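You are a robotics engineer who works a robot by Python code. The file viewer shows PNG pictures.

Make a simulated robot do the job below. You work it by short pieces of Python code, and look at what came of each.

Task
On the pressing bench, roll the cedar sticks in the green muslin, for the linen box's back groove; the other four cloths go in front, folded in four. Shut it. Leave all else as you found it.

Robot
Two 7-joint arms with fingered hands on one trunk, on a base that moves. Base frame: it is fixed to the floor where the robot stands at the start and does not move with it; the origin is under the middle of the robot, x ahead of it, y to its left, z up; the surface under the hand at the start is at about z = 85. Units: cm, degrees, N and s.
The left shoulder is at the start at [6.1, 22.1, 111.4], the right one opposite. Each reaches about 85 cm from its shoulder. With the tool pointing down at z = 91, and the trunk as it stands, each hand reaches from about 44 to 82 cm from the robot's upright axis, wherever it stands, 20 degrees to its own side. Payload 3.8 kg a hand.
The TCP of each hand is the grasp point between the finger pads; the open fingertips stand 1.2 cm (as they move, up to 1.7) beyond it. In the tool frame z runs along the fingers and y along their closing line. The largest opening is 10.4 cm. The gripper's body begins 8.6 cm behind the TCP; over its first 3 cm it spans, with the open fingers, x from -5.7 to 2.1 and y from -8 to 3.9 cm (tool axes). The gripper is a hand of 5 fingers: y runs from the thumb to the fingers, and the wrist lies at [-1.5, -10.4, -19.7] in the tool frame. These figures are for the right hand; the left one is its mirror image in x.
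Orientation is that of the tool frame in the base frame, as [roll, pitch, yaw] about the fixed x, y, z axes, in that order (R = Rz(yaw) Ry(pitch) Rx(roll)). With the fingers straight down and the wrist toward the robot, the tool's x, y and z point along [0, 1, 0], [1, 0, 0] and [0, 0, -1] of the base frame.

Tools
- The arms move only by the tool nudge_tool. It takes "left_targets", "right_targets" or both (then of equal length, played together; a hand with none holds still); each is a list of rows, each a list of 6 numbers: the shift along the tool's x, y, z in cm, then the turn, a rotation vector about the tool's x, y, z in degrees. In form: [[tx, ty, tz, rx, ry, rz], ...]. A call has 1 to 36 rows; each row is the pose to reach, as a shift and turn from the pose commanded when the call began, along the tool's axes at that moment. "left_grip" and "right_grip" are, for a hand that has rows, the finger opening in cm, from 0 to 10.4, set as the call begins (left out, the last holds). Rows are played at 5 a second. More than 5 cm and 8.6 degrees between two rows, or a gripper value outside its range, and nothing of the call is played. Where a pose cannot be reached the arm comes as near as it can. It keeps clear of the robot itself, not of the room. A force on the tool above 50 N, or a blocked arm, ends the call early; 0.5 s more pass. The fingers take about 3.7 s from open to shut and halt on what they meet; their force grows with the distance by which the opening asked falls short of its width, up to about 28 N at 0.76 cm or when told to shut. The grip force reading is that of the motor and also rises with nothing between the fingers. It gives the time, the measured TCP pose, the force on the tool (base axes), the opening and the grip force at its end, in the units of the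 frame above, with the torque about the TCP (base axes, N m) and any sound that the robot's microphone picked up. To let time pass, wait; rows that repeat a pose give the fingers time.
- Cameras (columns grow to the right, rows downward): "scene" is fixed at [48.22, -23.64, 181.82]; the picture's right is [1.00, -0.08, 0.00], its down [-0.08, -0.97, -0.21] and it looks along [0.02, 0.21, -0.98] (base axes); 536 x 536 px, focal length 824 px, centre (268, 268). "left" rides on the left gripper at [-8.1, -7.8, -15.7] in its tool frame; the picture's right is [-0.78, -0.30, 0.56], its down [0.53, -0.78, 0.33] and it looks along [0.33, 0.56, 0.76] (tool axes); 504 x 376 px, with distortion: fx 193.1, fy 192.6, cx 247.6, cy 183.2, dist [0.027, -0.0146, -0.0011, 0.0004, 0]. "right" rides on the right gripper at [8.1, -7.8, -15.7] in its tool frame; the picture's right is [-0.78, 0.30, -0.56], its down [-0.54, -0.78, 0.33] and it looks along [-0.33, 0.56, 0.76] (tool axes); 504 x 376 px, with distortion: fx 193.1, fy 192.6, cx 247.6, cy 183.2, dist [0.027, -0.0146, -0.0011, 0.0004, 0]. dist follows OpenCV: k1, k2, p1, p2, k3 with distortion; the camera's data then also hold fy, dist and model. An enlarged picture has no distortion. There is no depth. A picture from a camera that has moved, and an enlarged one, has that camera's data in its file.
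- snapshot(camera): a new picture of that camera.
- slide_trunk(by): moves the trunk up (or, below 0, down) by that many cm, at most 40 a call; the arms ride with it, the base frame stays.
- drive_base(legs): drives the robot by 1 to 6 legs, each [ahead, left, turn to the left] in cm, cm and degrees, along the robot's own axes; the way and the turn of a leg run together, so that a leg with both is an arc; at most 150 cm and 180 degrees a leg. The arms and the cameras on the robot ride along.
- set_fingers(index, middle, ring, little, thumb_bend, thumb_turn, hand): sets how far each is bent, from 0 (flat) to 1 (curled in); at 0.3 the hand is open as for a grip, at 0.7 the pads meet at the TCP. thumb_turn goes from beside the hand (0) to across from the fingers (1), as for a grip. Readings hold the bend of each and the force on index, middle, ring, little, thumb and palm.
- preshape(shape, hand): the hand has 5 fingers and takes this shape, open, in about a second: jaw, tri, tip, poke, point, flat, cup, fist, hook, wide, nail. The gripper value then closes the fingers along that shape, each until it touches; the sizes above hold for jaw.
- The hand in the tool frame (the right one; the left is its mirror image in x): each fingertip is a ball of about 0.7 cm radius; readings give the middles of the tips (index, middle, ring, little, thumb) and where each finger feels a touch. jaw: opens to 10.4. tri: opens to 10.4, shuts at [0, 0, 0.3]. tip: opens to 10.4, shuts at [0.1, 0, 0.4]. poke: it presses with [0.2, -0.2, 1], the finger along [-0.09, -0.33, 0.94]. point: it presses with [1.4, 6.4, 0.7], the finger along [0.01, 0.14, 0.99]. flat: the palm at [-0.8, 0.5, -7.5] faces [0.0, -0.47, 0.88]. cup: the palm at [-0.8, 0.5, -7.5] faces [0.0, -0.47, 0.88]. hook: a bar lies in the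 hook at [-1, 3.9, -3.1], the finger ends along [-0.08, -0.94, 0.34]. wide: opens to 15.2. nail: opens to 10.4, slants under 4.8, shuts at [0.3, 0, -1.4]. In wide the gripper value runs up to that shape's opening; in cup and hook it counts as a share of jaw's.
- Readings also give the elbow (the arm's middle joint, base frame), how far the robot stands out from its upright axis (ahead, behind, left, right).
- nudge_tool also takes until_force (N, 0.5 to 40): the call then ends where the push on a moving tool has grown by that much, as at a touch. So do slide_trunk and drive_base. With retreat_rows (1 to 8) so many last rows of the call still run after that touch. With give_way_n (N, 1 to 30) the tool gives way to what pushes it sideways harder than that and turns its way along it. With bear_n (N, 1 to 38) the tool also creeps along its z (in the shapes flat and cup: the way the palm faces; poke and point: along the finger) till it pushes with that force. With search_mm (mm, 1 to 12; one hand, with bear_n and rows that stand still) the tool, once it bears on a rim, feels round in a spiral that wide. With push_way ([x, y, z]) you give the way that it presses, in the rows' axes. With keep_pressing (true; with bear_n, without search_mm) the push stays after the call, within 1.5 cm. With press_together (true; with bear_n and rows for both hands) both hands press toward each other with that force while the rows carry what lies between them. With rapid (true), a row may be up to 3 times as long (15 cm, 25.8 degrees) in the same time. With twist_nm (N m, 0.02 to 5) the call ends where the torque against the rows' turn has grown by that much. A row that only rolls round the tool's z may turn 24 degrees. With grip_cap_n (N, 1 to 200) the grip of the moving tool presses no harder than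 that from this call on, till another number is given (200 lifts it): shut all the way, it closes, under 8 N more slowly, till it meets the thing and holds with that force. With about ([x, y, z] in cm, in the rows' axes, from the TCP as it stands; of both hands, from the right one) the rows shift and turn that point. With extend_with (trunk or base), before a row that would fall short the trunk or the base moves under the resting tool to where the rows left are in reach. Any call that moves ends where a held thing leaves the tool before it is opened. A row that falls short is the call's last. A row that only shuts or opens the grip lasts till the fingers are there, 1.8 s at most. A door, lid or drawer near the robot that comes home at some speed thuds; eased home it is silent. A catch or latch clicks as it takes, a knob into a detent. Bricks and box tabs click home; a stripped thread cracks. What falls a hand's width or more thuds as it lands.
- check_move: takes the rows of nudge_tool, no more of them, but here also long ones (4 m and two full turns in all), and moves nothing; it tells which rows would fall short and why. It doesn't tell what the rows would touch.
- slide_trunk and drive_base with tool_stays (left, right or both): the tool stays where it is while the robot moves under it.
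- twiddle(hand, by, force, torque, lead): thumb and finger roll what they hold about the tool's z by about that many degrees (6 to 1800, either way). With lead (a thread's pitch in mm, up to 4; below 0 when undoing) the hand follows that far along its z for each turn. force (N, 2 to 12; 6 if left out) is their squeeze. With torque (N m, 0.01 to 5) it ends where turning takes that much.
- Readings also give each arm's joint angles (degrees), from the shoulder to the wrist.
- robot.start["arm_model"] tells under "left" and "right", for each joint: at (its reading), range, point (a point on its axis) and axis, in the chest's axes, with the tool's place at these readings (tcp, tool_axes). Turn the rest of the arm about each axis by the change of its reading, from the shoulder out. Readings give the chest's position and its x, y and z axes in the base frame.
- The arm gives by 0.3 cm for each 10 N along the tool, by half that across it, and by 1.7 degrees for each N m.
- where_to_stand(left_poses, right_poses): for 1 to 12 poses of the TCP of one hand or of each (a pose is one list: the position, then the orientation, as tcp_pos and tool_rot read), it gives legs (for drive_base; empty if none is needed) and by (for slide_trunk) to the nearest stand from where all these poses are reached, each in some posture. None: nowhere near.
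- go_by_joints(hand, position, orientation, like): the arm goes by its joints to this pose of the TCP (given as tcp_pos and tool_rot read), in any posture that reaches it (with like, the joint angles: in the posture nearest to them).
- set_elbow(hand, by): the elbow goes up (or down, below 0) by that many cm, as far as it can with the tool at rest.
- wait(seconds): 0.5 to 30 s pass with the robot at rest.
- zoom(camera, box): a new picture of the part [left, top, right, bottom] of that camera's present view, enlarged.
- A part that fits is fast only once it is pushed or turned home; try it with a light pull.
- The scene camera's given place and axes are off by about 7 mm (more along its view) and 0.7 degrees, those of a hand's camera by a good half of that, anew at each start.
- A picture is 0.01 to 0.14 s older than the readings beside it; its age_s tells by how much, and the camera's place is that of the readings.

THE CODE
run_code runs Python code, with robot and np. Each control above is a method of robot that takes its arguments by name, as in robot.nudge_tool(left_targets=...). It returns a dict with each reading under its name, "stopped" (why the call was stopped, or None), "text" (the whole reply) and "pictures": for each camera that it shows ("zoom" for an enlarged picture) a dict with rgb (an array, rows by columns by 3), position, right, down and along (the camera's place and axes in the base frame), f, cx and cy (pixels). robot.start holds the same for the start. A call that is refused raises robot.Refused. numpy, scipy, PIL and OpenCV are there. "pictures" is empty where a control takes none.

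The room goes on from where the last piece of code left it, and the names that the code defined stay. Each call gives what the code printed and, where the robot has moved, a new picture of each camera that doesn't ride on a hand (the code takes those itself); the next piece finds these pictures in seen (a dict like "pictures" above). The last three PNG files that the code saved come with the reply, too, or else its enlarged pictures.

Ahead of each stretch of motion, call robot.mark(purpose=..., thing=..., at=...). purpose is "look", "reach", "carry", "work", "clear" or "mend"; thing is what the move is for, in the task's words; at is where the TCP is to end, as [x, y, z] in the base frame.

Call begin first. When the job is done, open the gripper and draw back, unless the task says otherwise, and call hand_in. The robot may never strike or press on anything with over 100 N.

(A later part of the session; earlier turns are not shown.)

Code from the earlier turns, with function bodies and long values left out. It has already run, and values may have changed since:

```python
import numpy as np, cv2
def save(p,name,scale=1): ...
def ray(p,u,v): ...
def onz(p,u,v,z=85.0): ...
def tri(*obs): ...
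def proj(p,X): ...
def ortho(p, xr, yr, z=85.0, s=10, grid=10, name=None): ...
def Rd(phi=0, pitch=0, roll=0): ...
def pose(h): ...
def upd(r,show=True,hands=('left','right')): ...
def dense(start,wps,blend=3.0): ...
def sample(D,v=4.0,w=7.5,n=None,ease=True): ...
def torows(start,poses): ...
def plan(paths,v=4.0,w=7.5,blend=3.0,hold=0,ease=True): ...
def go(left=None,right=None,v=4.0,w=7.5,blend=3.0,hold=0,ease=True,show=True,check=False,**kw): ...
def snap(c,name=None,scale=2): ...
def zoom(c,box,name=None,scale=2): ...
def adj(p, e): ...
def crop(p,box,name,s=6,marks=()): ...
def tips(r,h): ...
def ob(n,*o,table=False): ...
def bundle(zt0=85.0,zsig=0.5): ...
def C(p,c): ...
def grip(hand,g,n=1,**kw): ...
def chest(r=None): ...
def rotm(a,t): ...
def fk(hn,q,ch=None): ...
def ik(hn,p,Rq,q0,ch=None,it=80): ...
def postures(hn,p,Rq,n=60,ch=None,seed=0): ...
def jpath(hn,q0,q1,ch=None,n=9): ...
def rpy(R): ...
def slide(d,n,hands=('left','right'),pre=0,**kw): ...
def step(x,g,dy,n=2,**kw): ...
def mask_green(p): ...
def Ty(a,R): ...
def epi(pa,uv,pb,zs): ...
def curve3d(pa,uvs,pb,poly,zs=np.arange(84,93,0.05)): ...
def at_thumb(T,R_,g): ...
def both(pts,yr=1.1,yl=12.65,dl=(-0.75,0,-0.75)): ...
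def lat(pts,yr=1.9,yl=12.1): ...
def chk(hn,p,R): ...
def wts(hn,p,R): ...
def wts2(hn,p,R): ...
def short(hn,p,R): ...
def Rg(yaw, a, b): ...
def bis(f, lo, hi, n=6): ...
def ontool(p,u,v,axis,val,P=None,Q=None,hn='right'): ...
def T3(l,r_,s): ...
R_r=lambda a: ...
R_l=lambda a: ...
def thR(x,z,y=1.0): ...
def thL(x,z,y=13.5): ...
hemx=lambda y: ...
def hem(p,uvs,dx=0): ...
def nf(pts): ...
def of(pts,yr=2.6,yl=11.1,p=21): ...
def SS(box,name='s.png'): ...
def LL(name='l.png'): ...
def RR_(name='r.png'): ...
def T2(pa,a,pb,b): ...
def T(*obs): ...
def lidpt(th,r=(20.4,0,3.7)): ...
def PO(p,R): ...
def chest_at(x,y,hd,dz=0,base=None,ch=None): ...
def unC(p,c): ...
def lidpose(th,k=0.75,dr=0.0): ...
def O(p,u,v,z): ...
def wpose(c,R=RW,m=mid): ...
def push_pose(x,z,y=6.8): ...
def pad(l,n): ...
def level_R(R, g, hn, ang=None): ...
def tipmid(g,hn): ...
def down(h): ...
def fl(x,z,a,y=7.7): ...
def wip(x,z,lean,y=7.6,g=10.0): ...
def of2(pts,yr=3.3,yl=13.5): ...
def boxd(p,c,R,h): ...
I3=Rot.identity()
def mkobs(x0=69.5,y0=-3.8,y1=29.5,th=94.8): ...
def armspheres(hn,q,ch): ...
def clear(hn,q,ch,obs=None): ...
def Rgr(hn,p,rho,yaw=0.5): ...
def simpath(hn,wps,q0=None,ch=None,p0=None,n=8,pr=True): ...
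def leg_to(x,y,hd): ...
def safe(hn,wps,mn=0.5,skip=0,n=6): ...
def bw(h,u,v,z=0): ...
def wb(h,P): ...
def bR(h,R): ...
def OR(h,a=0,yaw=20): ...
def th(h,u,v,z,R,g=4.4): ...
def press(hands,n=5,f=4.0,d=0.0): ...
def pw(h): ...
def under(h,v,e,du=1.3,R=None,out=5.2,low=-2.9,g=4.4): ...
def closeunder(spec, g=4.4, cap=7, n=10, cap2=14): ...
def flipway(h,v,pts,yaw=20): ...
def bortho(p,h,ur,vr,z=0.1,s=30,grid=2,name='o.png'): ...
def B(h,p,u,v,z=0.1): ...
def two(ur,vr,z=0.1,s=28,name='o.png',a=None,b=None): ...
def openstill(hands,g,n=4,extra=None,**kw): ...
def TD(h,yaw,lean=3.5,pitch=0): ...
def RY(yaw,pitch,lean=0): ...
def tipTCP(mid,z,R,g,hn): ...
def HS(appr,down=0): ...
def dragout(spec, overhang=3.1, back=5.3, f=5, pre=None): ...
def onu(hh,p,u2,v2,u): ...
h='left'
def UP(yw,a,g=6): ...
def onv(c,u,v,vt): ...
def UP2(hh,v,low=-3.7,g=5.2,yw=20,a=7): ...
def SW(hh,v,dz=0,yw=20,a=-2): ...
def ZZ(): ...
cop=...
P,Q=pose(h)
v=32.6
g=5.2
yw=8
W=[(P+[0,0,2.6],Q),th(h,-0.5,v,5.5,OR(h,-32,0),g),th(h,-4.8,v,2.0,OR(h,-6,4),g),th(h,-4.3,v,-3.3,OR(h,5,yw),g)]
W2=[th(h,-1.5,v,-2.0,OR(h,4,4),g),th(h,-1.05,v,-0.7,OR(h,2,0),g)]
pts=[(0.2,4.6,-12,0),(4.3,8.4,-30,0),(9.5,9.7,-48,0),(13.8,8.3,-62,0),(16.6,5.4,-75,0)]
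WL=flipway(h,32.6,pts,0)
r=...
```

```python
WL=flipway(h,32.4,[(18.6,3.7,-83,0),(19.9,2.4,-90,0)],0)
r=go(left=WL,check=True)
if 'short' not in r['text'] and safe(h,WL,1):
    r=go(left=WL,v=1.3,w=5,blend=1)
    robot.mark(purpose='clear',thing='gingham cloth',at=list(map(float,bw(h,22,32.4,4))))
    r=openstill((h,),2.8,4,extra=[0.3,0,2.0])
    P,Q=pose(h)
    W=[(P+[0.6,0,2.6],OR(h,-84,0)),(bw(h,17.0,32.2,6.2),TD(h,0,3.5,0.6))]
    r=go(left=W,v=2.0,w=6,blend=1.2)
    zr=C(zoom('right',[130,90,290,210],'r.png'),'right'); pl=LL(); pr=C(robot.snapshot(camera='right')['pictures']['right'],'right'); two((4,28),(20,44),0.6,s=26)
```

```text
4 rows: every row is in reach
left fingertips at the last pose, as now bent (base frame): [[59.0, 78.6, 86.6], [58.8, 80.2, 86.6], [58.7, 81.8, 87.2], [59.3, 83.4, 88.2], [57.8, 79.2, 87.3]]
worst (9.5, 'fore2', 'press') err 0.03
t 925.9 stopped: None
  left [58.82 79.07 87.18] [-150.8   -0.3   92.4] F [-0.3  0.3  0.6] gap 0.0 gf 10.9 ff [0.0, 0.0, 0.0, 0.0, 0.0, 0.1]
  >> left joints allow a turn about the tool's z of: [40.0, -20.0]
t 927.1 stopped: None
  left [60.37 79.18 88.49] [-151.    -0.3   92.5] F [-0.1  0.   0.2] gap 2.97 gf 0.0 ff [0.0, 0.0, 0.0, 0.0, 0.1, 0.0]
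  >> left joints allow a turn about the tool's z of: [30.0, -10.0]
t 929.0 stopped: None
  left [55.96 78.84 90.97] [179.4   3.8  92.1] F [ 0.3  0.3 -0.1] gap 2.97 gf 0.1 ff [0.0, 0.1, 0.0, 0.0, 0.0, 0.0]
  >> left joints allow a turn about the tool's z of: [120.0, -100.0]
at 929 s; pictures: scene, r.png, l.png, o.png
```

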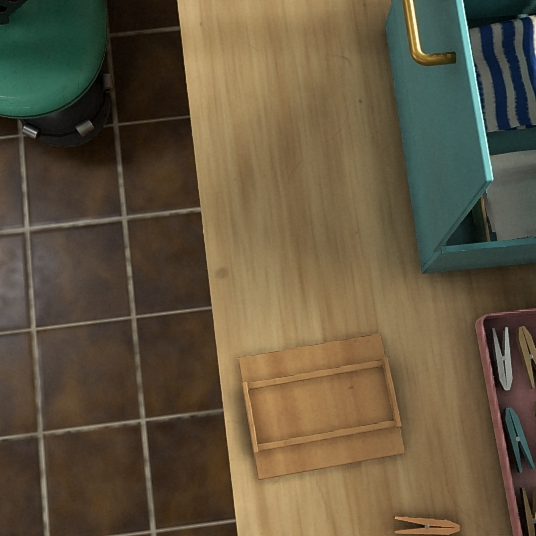

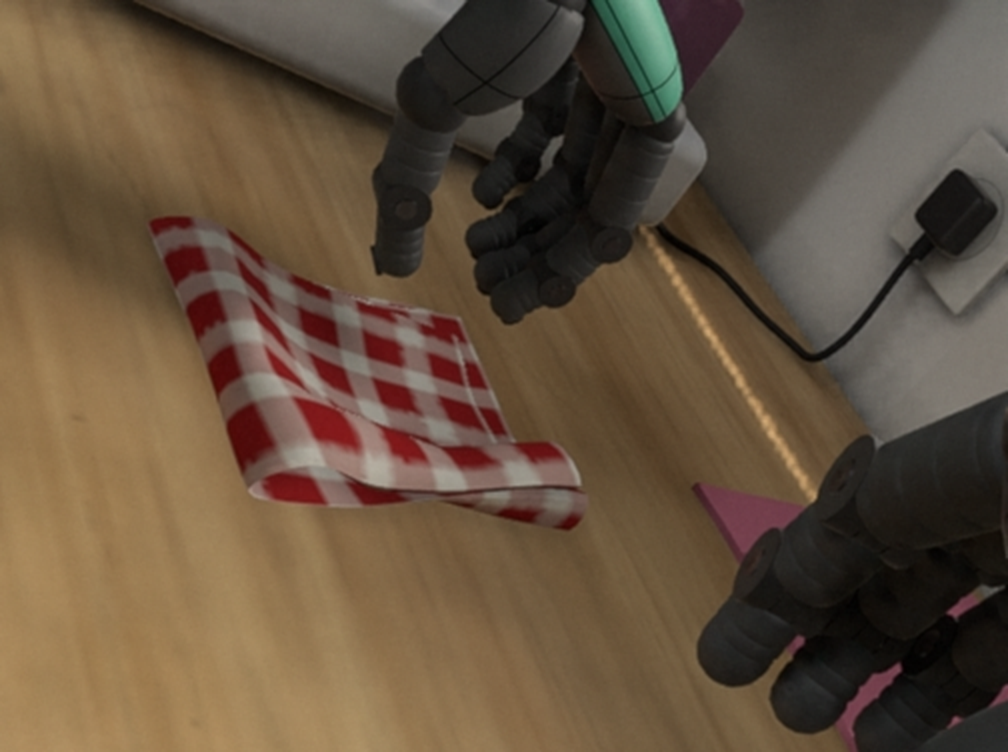

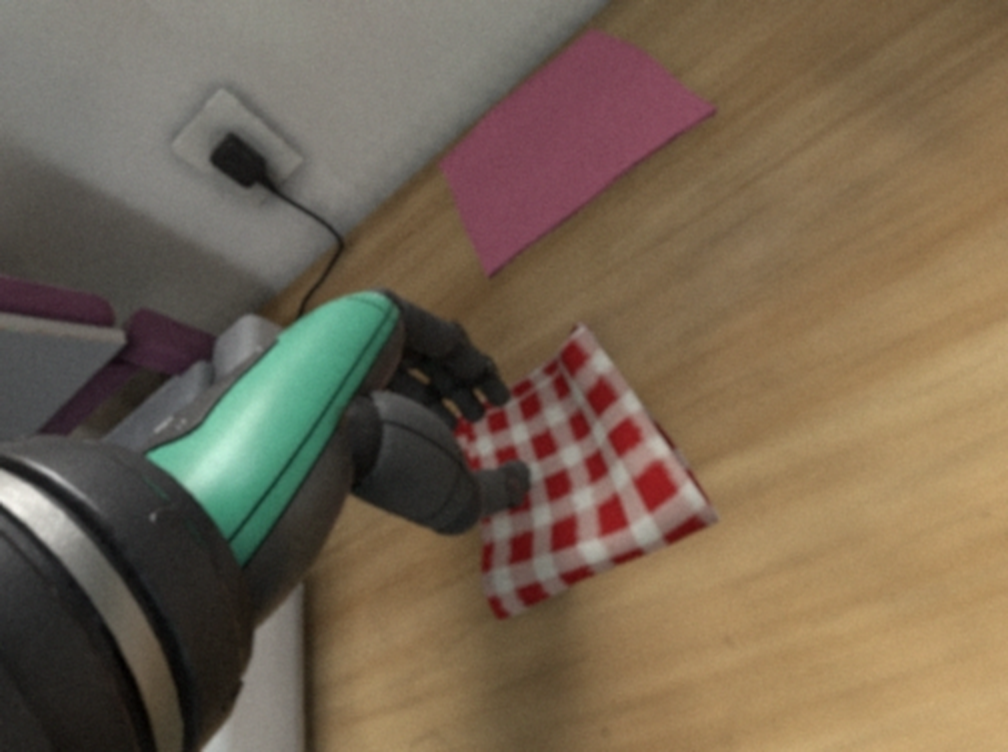

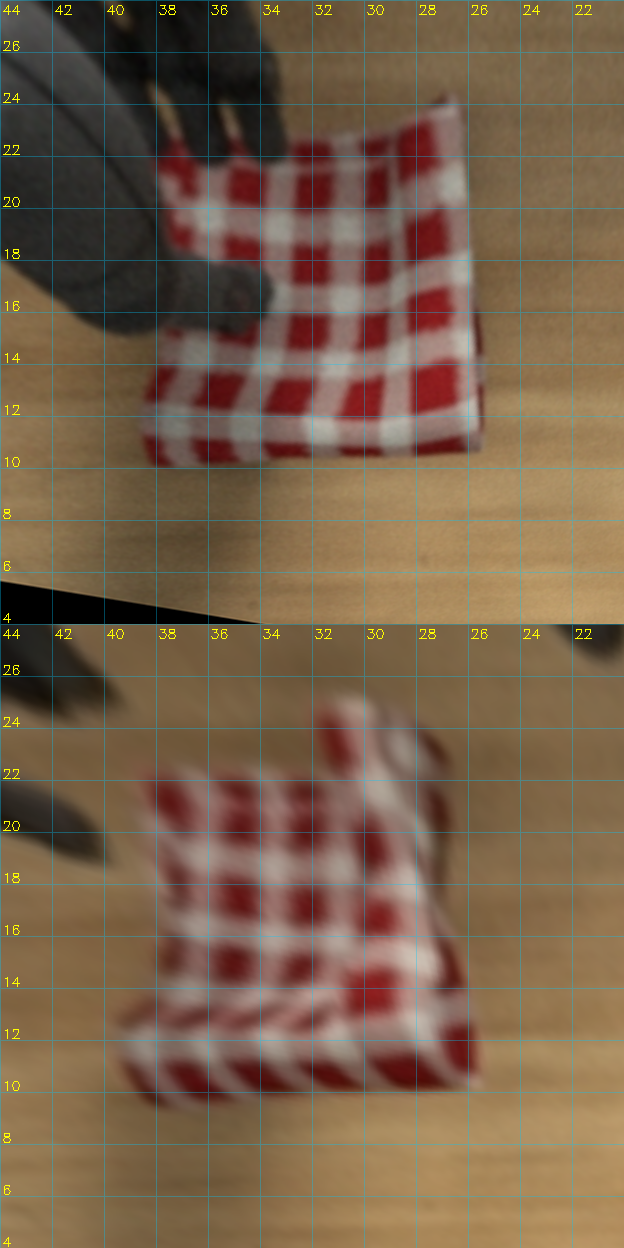

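```python
robot.mark(purpose='reach',thing='folded gingham cloth',at=list(map(float,bw(h,17.0,32.0,1.3))))
r=go(left=[(bw(h,17.0,32.0,1.6),TD(h,0,3.5,0.6))],v=2.0)
r=press((h,),4,5.0)
print(wb(h,tips(r,h)),cop(r))
robot.mark(purpose='work',thing='folded gingham cloth (slide to the edge)',at=list(map(float,bw(h,4.2,31.0,1.3))))
r=slide(bw(h,-12.8,-1.0)-bw(h,0,0),11,(h,),bear_n=5,push_way=down(h))
print(wb(h,tips(r,h)))
zr=C(zoom('right',[55,80,175,170],'r.png'),'right'); pl=LL(); _=bortho(pl,h,(-6,14),(20,42),0.5,s=30)
```

```text
t 930.1 stopped: None
  left [56.07 78.65 86.36] [179.6   3.3  92.2] F [ 0.3 -0.1  0.1] gap 2.97 gf 0.0 ff [0.1, 0.0, 0.0, 0.0, 0.1, 0.0]
  >> left joints allow a turn about the tool's z of: [120.0, -100.0]
t 931.4 stopped: None
  left [56.11 78.64 86.08] [179.3   3.3  92.2] F [ 1.2 -0.2  3.1] gap 2.69 gf 0.0 ff [0.0, 0.1, 0.0, 0.0, 0.0, 0.1]
  >> left joints allow a turn about the tool's z of: [120.0, -100.0]
[[18.8  31.39  1.07]
 [19.1  33.03  0.99]
 [18.86 34.72  1.17]
 [19.01 36.39  2.34]
 [15.95 31.9   1.2 ]] [ 1.2  2.6 -0. ]
t 934.3 stopped: None
  left [43.42 77.11 86.3 ] [179.1   3.4  92.2] F [2.2 0.1 6.6] gap 2.8 gf 0.0 ff [0.0, 0.0, 0.0, 0.0, 0.0, 0.0]
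  >> left joints allow a turn about the tool's z of: [240.0, -40.0]
   torque left [0.04, -0.01, 0.0] None
[[ 6.44 30.33  1.18]
 [ 6.31 31.92  1.1 ]
 [ 6.51 33.68  1.37]
 [ 6.6  35.31  2.62]
 [ 2.01 30.94  1.14]]
at 934 s; pictures: scene, r.png, l.png, o.png
```

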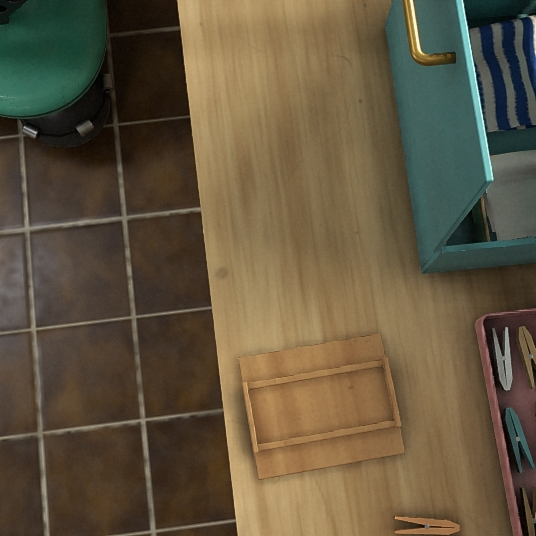

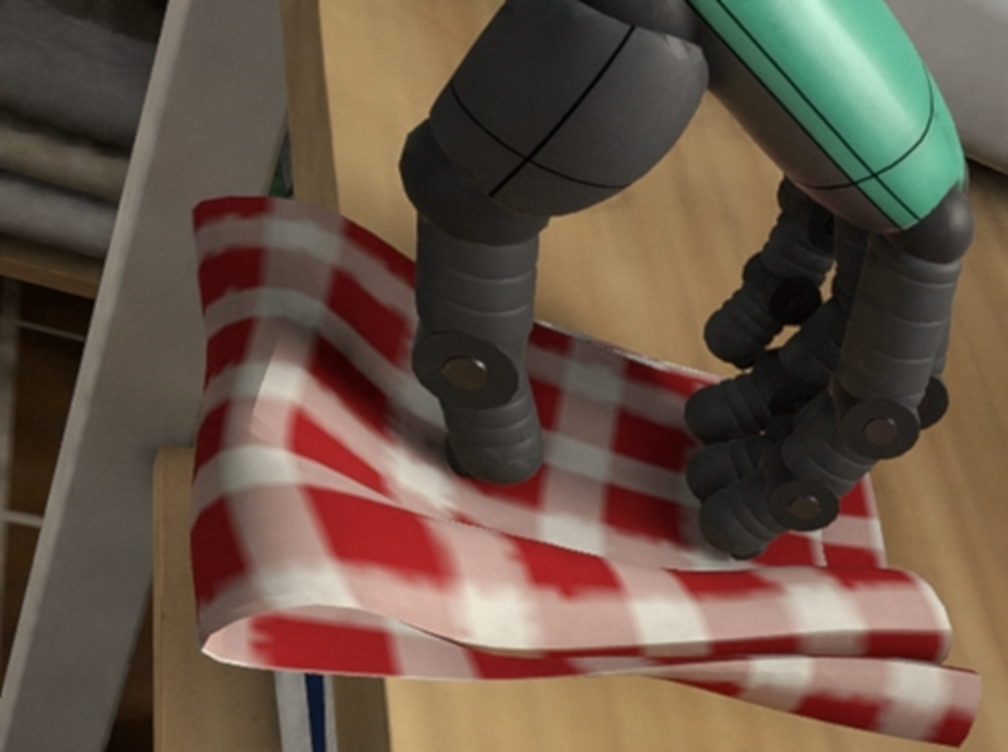

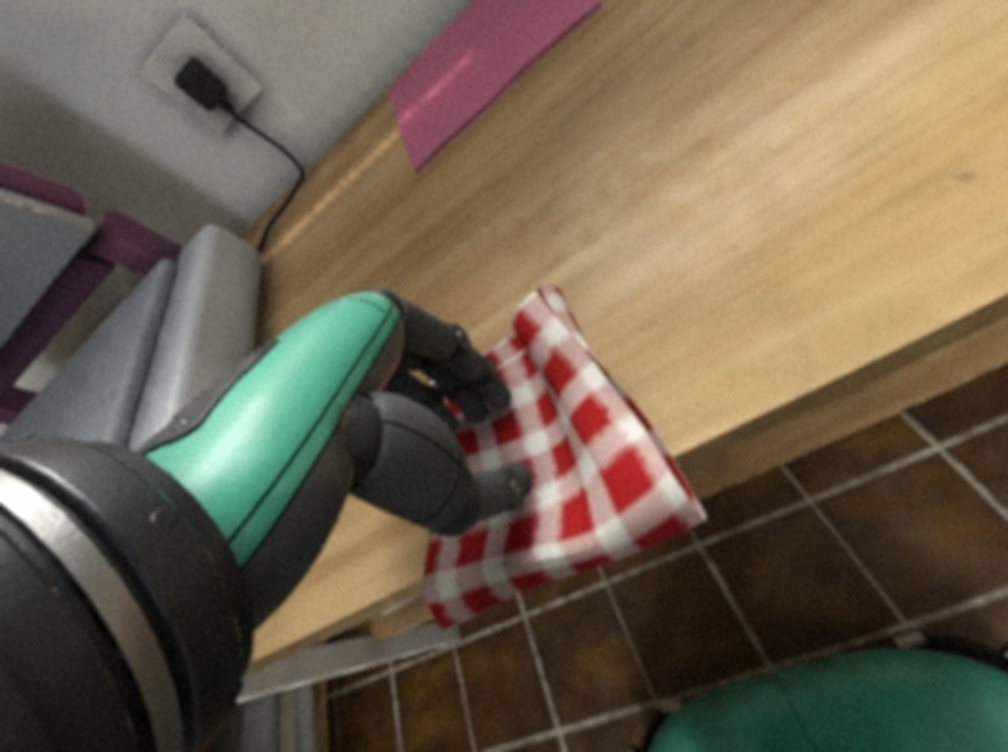

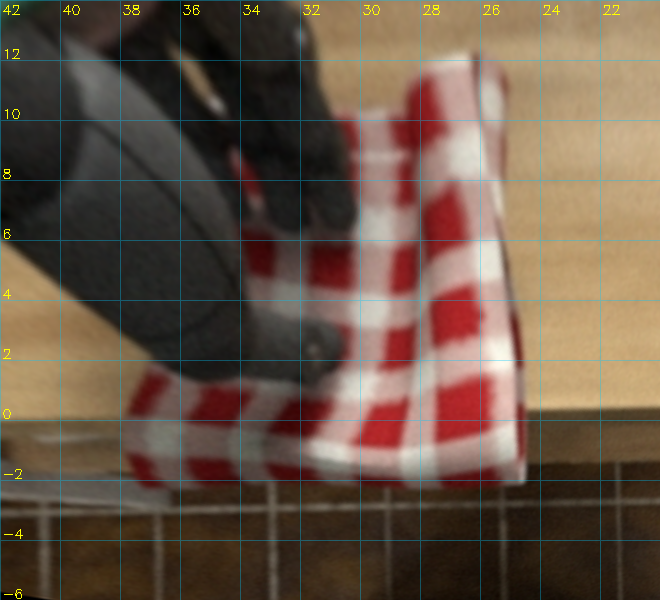

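```python
P,Q=pose(h); v=31.1; g=5.2
W=[(P+[0,0,3.0],Q),th(h,-2.0,v,5.0,OR(h,-38,0),g),th(h,-5.0,v,2.2,OR(h,-12,0),g),th(h,-4.4,v,-1.9,OR(h,0,0),g),th(h,-1.3,v,-1.7,OR(h,0,0),g),th(h,-1.0,v,-0.6,OR(h,0,0),g)]
r=go(left=W,check=True)
if 'short' not in r['text']:
    robot.mark(purpose='reach',thing='folded gingham cloth',at=list(map(float,bw(h,-0.6,v,0.8))))
    r=go(left=W,v=2.2,w=7.5,blend=1.0,left_grip=g)
    print(wb(h,tips(r,h)[4]))
    r=closeunder({h:(bw(h,-0.95,v,0.3),OR(h,0,0))},g=g,n=10,cap=8)
    print(wb(h,tips(r,h)))
    zr=C(zoom('right',[55,80,175,170],'r.png'),'right'); zl=C(zoom('left',[170,160,370,310],'l.png'),'left')
```

```text
11 rows: every row is in reach
left fingertips at the last pose, as now bent (base frame): [[40.7, 76.6, 88.7], [40.6, 78.2, 88.6], [40.2, 80.0, 88.9], [39.1, 81.4, 89.7], [38.4, 77.1, 84.9]]
t 937.4 stopped: None
  left [39.29 77.16 87.  ] [119.3   0.2  92.2] F [0.3 0.  0.2] gap 5.26 gf 0.0 ff [0.0, 0.0, 0.1, 0.0, 0.1, 0.0]
  >> left joints allow a turn about the tool's z of: [290.0, -120.0]
[-1.24 31.19 -0.9 ]
t 940.1 stopped: None
  left [38.28 77.01 86.03] [119.2  -0.3  92.2] F [0.7 0.4 1.2] gap 0.0 gf 7.6 ff [0.1, 0.1, 0.0, 0.0, 0.0, 0.1]
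  >> left joints allow a turn about the tool's z of: [280.0, -120.0]
[[-0.06 30.44  1.44]
 [-0.26 32.13  1.45]
 [-0.62 33.86  1.33]
 [-1.77 35.26  2.01]
 [-0.91 31.    0.1 ]]
at 940 s; pictures: scene, r.png, l.png
```

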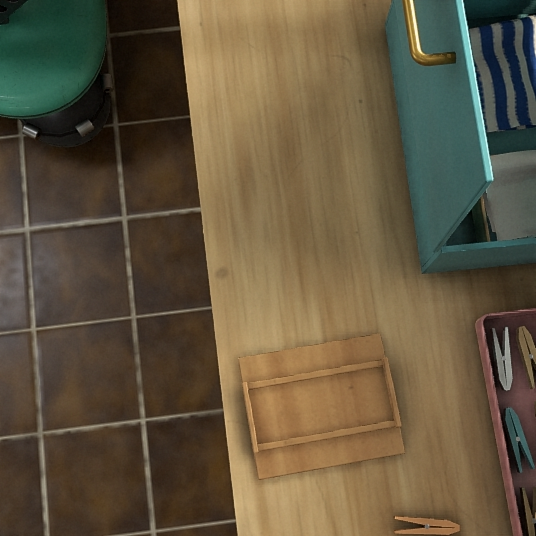

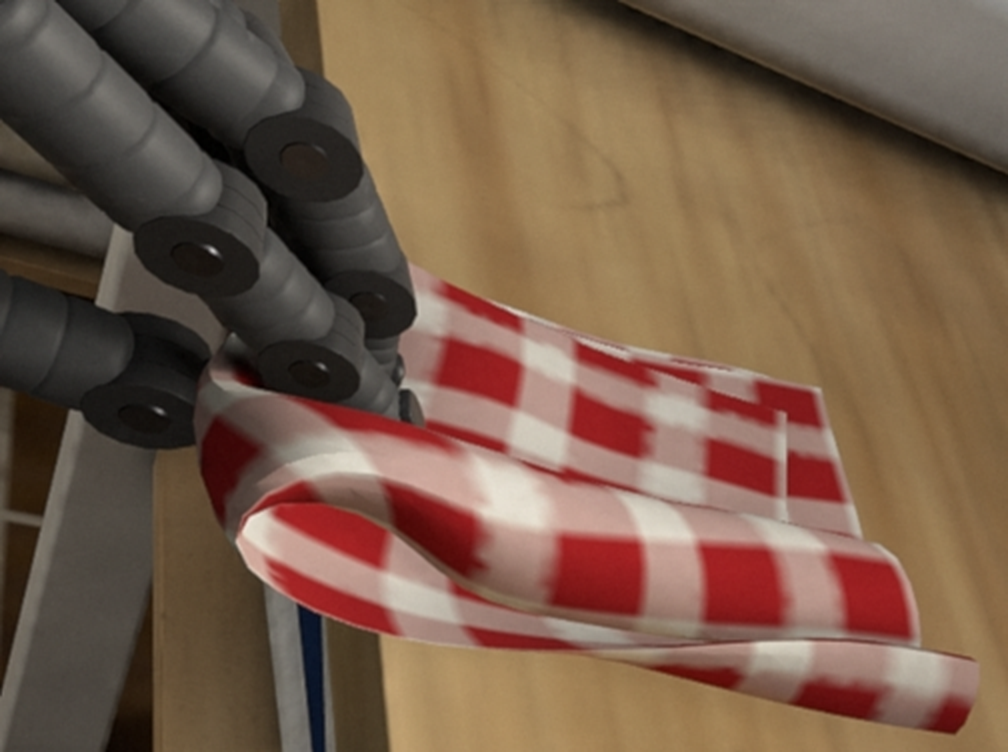

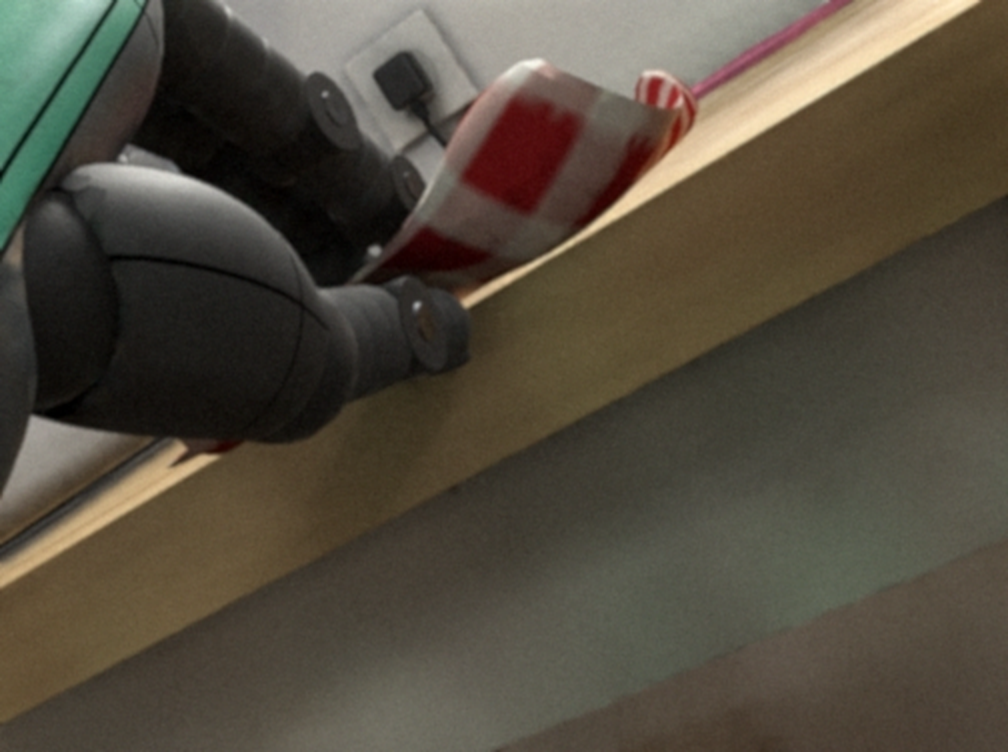

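```python
WL=[(bw(h,-0.3,v,4),OR(h,-4,0)),(bw(h,6,v,13),OR(h,-14,4)),(np.array([56,75,102.5]),RY(-15,40)),(np.array([69.5,68,106.5]),RY(-48,28))]
r=go(left=WL,check=True); ok=safe(h,WL,1.5)
if ok and 'short' not in r['text']:
    robot.mark(purpose='carry',thing='folded gingham cloth',at=[83.4,23.5,90])
    r=go(left=WL,v=3.2,w=7,blend=4,grip_cap_n=12,left_grip=0)
    r=upd(robot.drive_base(legs=[leg_to(2.2,51,2.2)]))
    print(r['robot x, y, heading'],r['left_joint angles'],r['left_elbow'])
    pl=LL(); pr=RR_()
```

```text
13 rows: every row is in reach
left fingertips at the last pose, as now bent (base frame): [[69.4, 66.9, 106.5], [70.7, 68.3, 106.4], [71.6, 69.7, 106.6], [72.3, 71.1, 107.8], [69.0, 68.4, 105.7]]
worst (12.9, 'flange', 'bench') err 0.03
t 943.9 stopped: None
  left [ 69.43  68.05 106.63] [151.8   0.1  41.9] F [0.6 0.  0.1] gap 0.0 gf 11.7 ff [0.1, 0.0, 0.1, 0.1, 0.0, 0.1]
  >> left joints allow a turn about the tool's z of: [30.0, 0.0]
t 946.2 stopped: None
  left [ 72.51  44.22 106.59] [151.7   0.   42.1] F [ 0.3 -0.1  0.2] gap 0.0 gf 12.0 ff [0.1, 0.0, 0.0, 0.1, 0.1, 0.0]
  right [52.43 29.38 97.91] [154.9   0.  147.4] F [-0.1  0.7  0.2] gap 4.2 gf 0.1 ff [0.1, 0.1, 0.0, 0.0, 0.1, 0.1]
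[2.43, 50.81, 2.3] [90.3, 12.0, -78.5, 55.3, 93.8, -31.2, -15.6] [34.21, 77.51, 116.51]
at 947 s; pictures: scene, l.png, r.png
```

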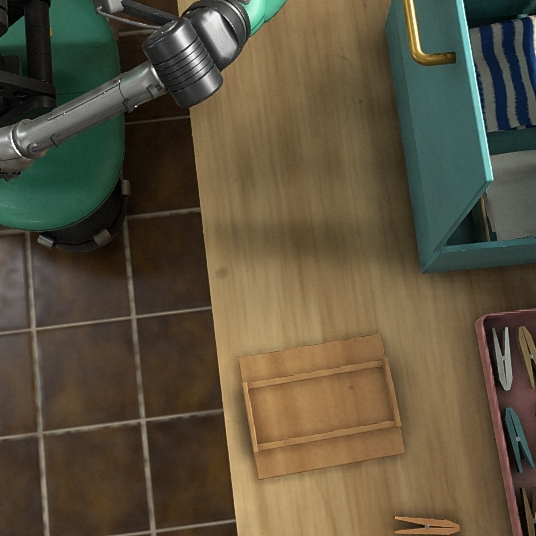

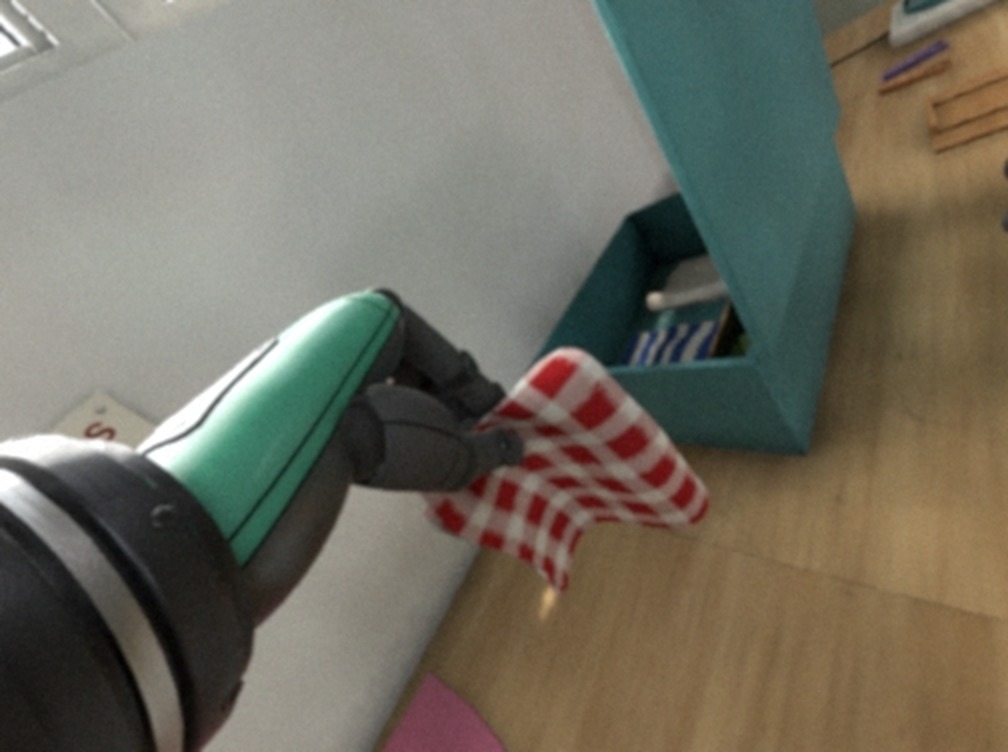

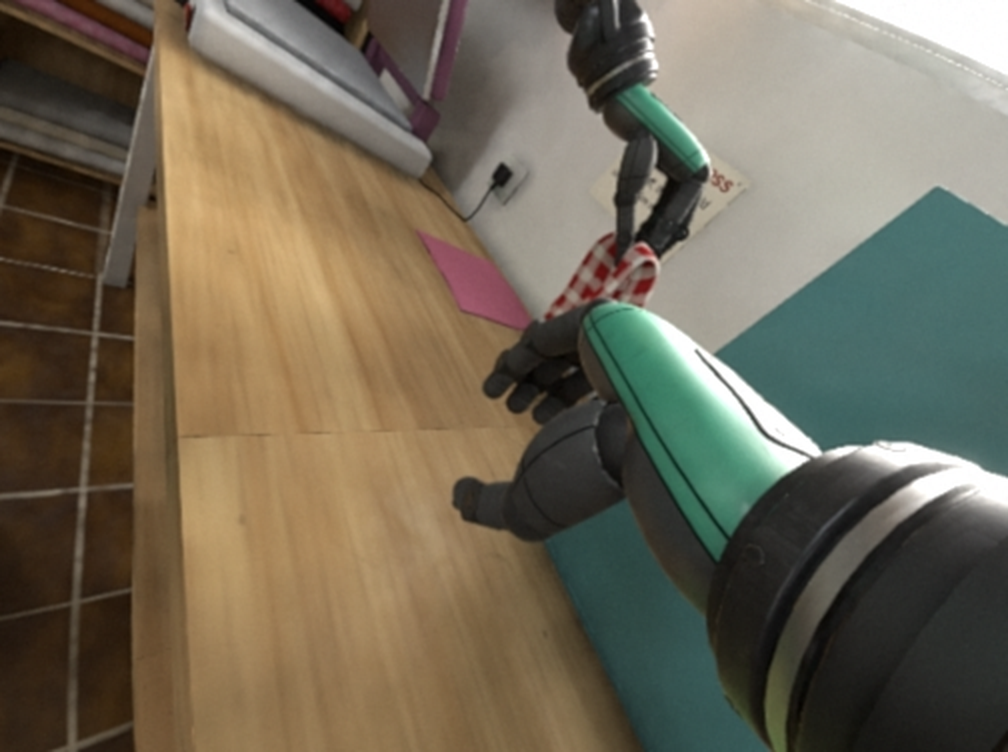

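```python
print(O(pl,808,454,84.8))
r=upd(robot.drive_base(legs=[leg_to(13.8,31,-43.5)],tool_stays='left'))
print(r['robot x, y, heading'],r['left_joint angles'],r['left_elbow'])
pl=LL()
```

```text
[67.85 29.21 84.8 ]
t 953.8 stopped: None
  left [ 72.41  45.37 106.59] [151.7   0.   43.6] F [ 0.4 -0.2  0.2] gap 0.0 gf 11.9 ff [0.0, 0.0, 0.0, 0.0, 0.0, 0.0]
  right [ 34.68 -19.57  97.86] [154.8  -0.1 102.9] F [0.6 0.2 0.2] gap 4.2 gf 0.0 ff [0.0, 0.0, 0.1, 0.0, 0.0, 0.0]
[13.92, 30.82, -41.7] [100.4, 139.1, -91.2, 128.0, 115.5, -32.2, -30.1] [31.11, 74.0, 117.0]
at 954 s; pictures: scene, l.png
```

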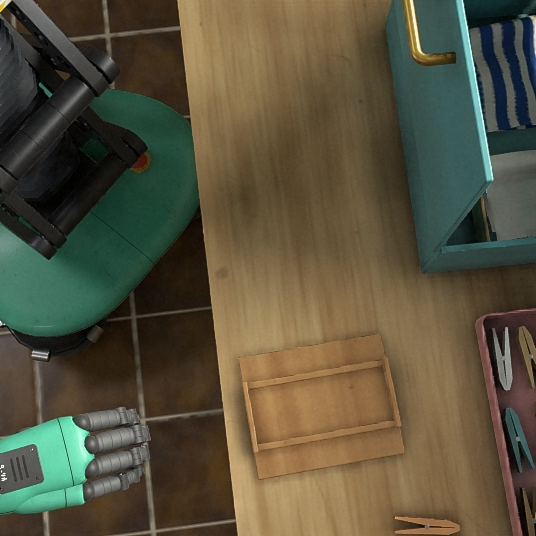

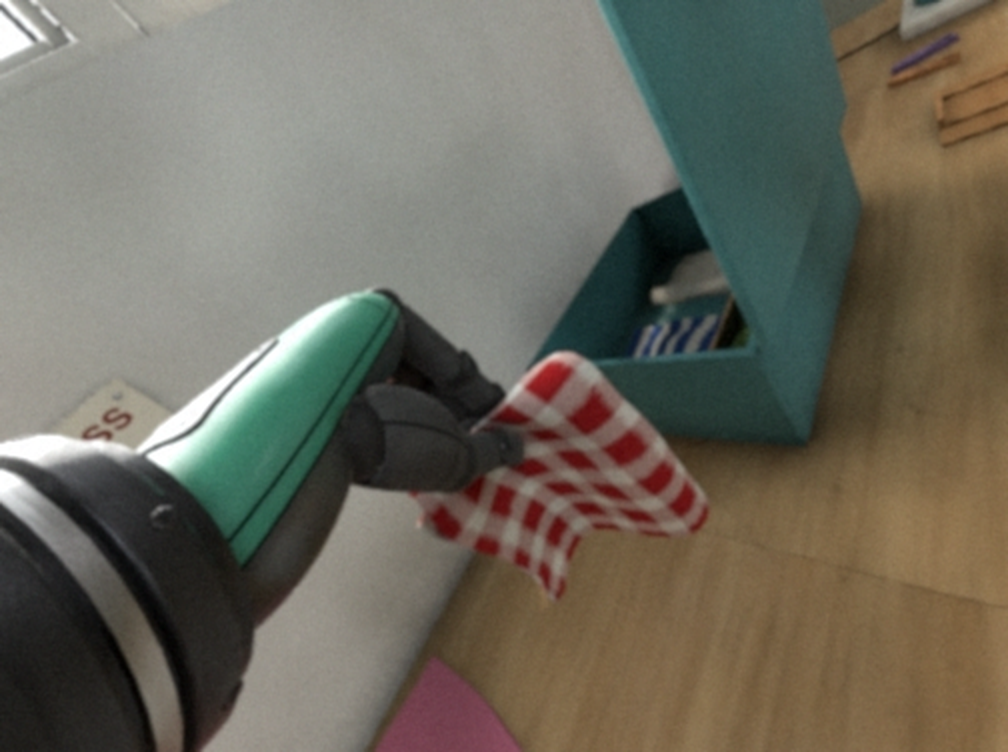

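```python
print(O(pl,808,445,84.8),O(pl,752,348,95.35),O(pl,634,208,95.35))
OBSB=mkobs(68.1,-3.4,29.2); OBSB['press']=(np.array([63.5,126,90.0]),I3,np.array([23,24,5.3]))
W1=[(np.array([79.5,38,108.7]),RY(-72,25)),(np.array([83.2,26,108.7]),RY(-86,25)),(np.array([83.2,17,106]),RY(-88,25))]
for y,z,p in [(5,100,25),(2,100,25),(0,99,30),(2,99,40),(9,90,20),(9,90,35),(9,90,45)]:
    print(y,z,p,end=' '); safe(h,W1+[(np.array([83.2,y,z]),RY(-88,p))],0.5)
```

```text
[68.37 29.72 84.8 ] [69.11 29.09 95.35] [93.65 -2.19 95.35]
5 100 25 worst (4.6, 'cam', 'lid') err 0.03
2 100 25 worst (4.2, 'fore', 'lid') err 0.03
0 99 30 worst (3.2, 'fore', 'lid') err 0.03
2 99 40 worst (4.1, 'cam', 'lid') err 0.03
9 90 20 worst (3.9, 'cam', 'lid') err 0.03
9 90 35 worst (-0.6, 'wrist', 'lw') err 0.03
9 90 45 worst (-1.8, 'wrist', 'lw') err 0.03
at 954 s; pictures: none, as the robot has not moved
```

```python
OBSB=mkobs(68.4,-3.0,29.5); OBSB['press']=(np.array([63.5,126,90.0]),I3,np.array([23,24,5.3]))
W1=[(np.array([79.5,38.5,108.7]),RY(-72,27)),(np.array([83.6,26,108.5]),RY(-86,30)),(np.array([83.7,18.5,102.5]),RY(-88,34))]
r=go(left=W1,check=True)
if safe(h,W1,1.0) and 'short' not in r['text']:
    r=go(left=W1,v=3.0,w=7,blend=4)
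    print(r['left_elbow'])
    zl=C(zoom('left',[170,130,410,310],'l.png'),'left'); ps=SS([440,0,536,180])
```

```text
11 rows: every row is in reach
left fingertips at the last pose, as now bent (base frame): [[83.1, 17.4, 102.4], [84.9, 17.8, 102.4], [86.5, 18.4, 102.5], [87.9, 19.1, 103.6], [83.6, 18.9, 101.7]]
worst (5.8, 'cam', 'lid') err 0.0
t 957.6 stopped: None
  left [ 83.74  18.44 102.45] [146.1   0.    2.1] F [-0.3 -0.2  0.2] gap 0.0 gf 12.0 ff [0.1, 0.1, 0.0, 0.0, 0.0, 0.0]
  >> left joints allow a turn about the tool's z of: [50.0, -30.0]
[58.21, 57.3, 117.8]
at 958 s; pictures: scene, l.png, s.png
```

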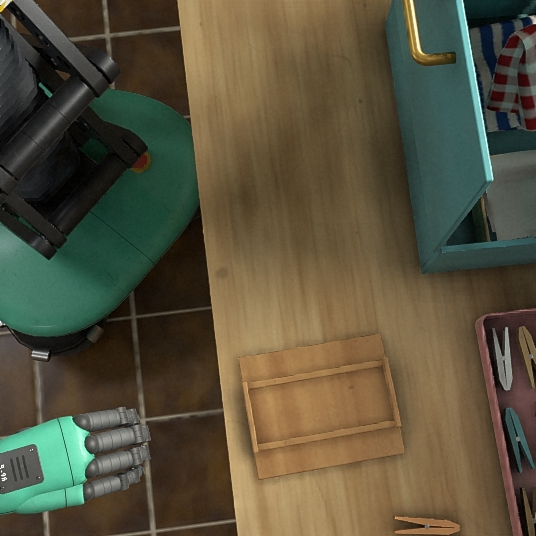

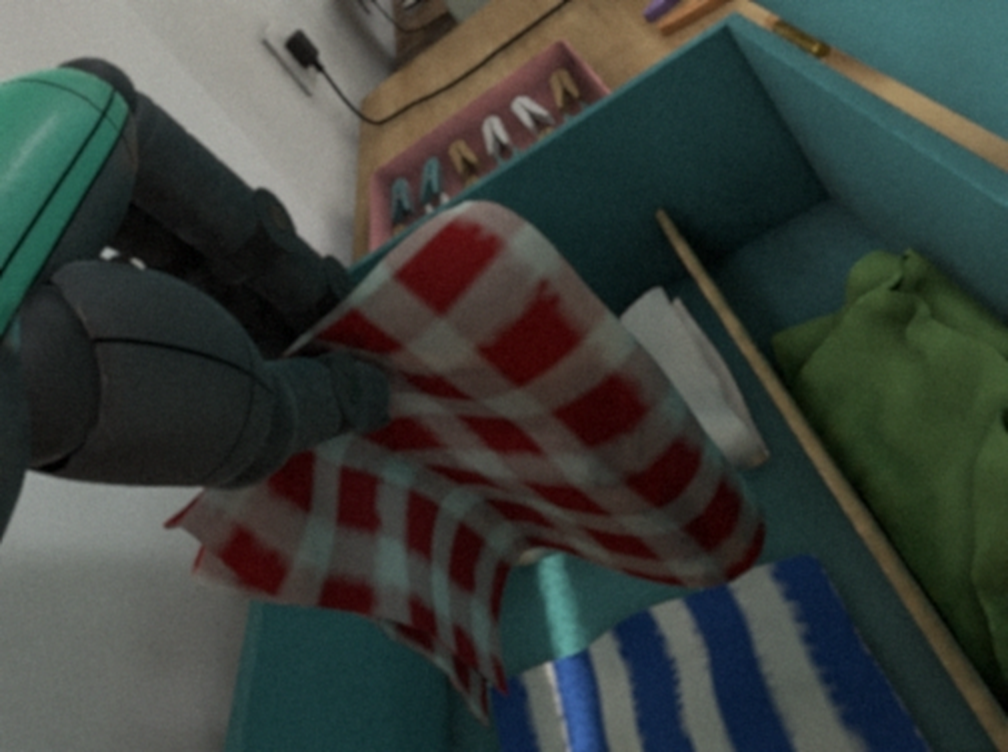

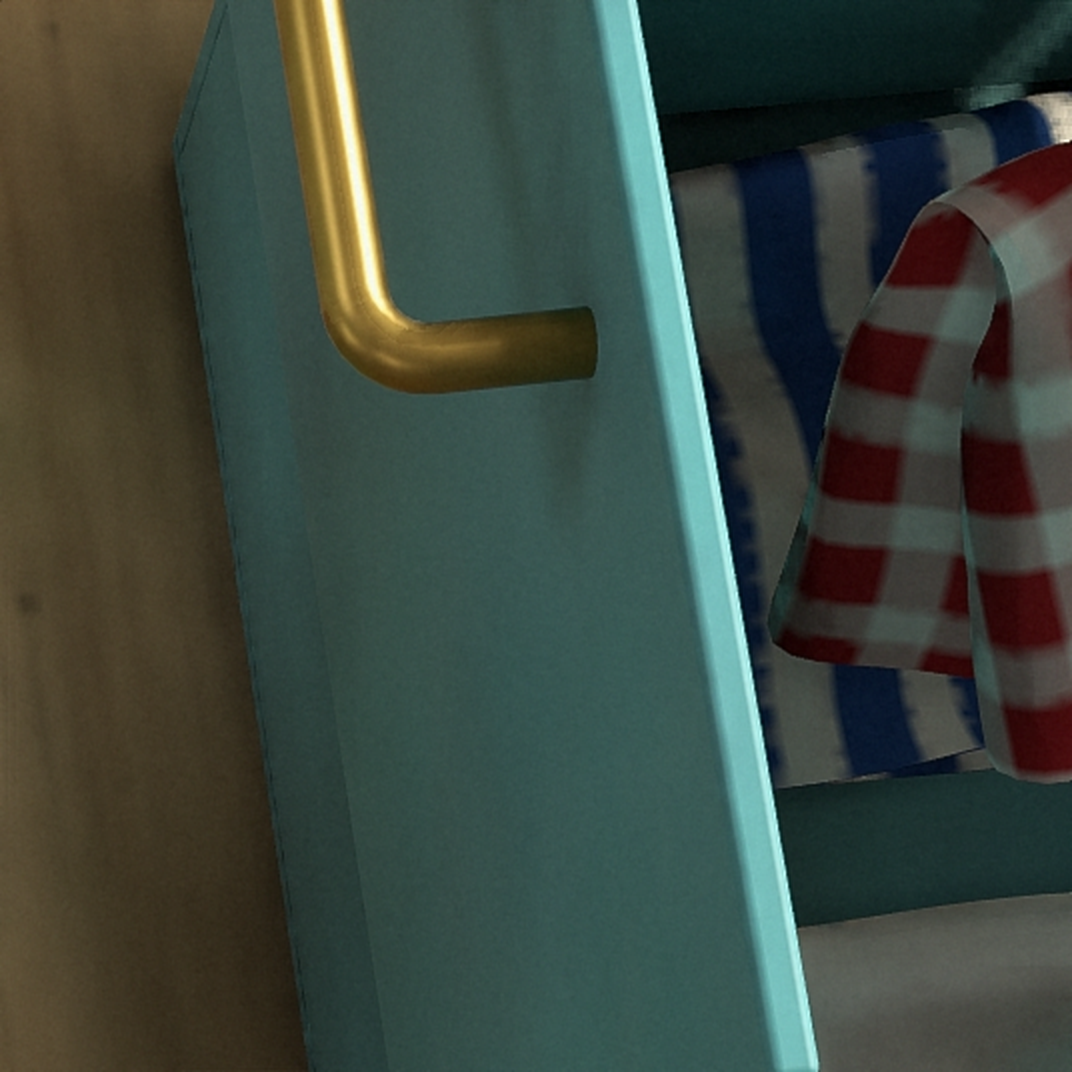

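```python
print(T((ps,775,640),(zl,762,545)))
W2=[(np.array([83.8,14.4,100.5]),RY(-88,25)),(np.array([83.8,14.4,98.3]),RY(-88,23)),(np.array([83.8,17.2,96.8]),RY(-88,17)),(np.array([83.7,20.4,94.0]),RY(-88,6))]
W3=[(np.array([83.6,22.8,91.4]),RY(-88,-4)),(np.array([83.5,24.0,89.8]),RY(-88,-10))]
r=go(left=W2+W3,check=True); ok=safe(h,W2+W3,1.2)
if ok and 'short' not in r['text']:
    r=go(left=W2,v=1.7,w=5,blend=1.2)
    print(r['left_elbow'],r['left_joint angles'])
    zl=C(zoom('left',[170,130,410,310],'l.png'),'left'); ps=SS([440,0,536,180])
```

```text
(array([79.03, 15.52, 88.14]), [0.21, 0.21])
8 rows: every row is in reach
left fingertips at the last pose, as now bent (base frame): [[82.9, 23.3, 89.1], [84.7, 23.6, 89.3], [86.3, 24.0, 89.8], [87.7, 23.7, 91.0], [83.3, 24.9, 89.6]]
worst (2.6, 'flange', 'lw') err 0.03
t 960.1 stopped: None
  left [83.7  20.42 94.05] [174.1   0.1   1.9] F [ 0.  -0.5  0.5] gap 0.0 gf 12.4 ff [0.0, 0.1, 0.1, 0.0, 0.1, 0.0]
  >> left joints allow a turn about the tool's z of: [40.0, -190.0]
[59.61, 53.61, 117.49] [91.6, 65.2, -95.1, 67.9, 127.6, -53.2, -58.1]
at 960 s; pictures: scene, l.png, s.png
```

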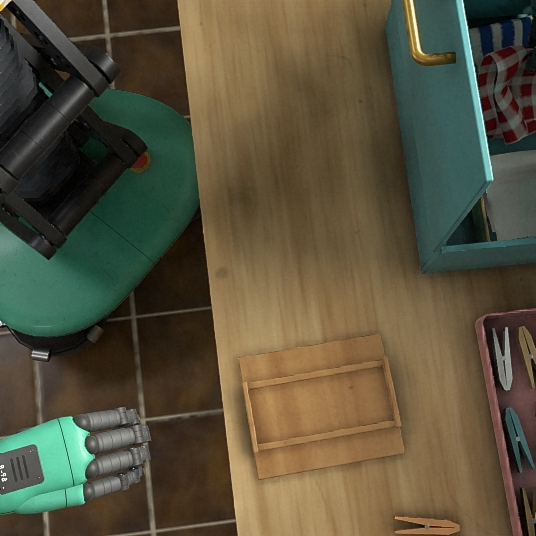

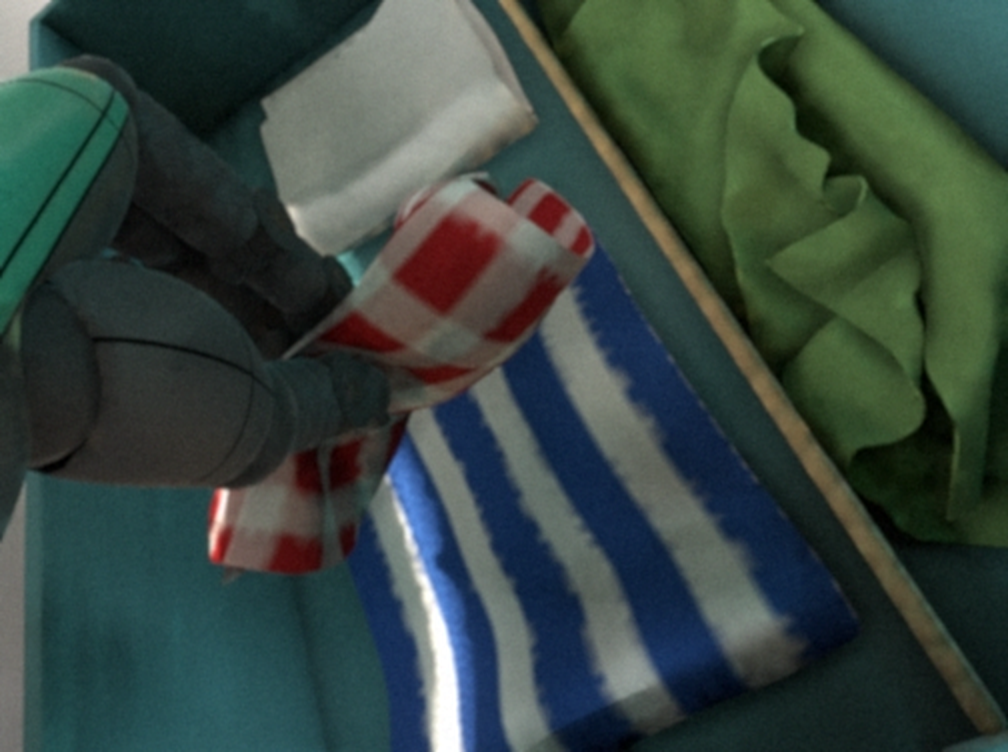

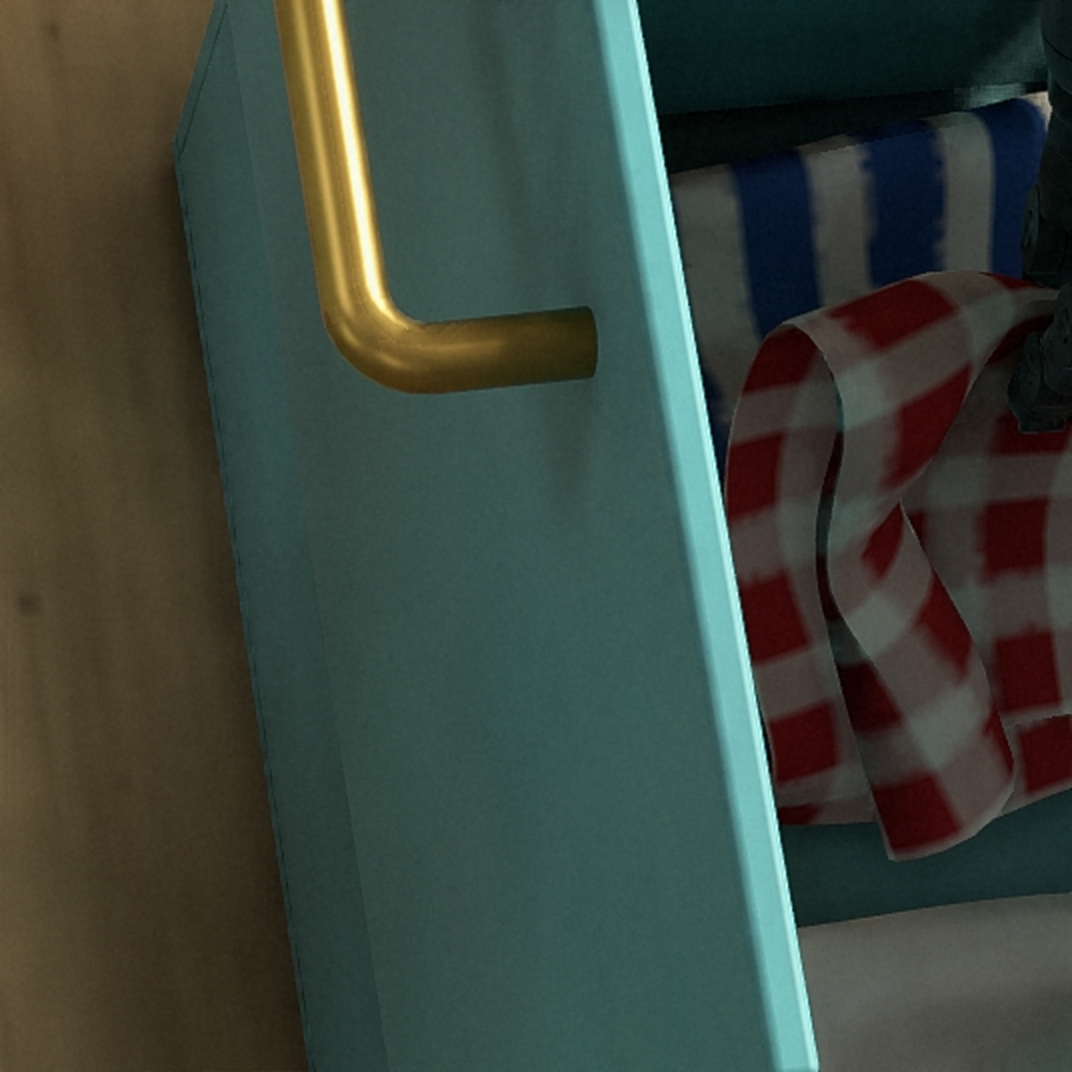

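```python
ok=safe(h,W3,1.2)
if ok:
    r=go(left=W3,v=1.4,w=5,blend=1.0)
    P,Q=pose(h)
    robot.mark(purpose='clear',thing='folded gingham cloth',at=list(map(float,P+[0,-0.7,4.2])))
    rows=torows((P,Q),[(P,Q),(P+[0,0.1,0.2],Q),(P+[0,0.1,0.9],Q),(P+[0,0,1.9],Q),(P+[0,-0.3,3.0],Q),(P+[0,-0.7,4.2],Q)])
    r=upd(robot.nudge_tool(left_targets=rows,left_grip=3.6),True,(h,))
    zl=C(zoom('left',[170,130,410,310],'l.png'),'left'); ps=SS([440,0,536,180])
```

```text
worst (2.6, 'flange', 'lw') err 0.01
t 961.8 stopped: None
  left [83.55 23.96 89.82] [-170.3   -0.2    2. ] F [ 0.2 -0.4  0.2] gap 0.0 gf 12.4 ff [0.0, 0.0, 0.1, 0.0, 0.0, 0.1]
  >> left joints allow a turn about the tool's z of: [30.0, -170.0]
t 964.2 stopped: None
  left [83.48 23.28 93.99] [-170.2   -0.1    2. ] F [ 0.  -0.4  0.5] gap 3.56 gf 0.0 ff [0.1, 0.0, 0.1, 0.0, 0.0, 0.0]
  >> left joints allow a turn about the tool's z of: [40.0, -180.0]
at 964 s; pictures: scene, l.png, s.png
```

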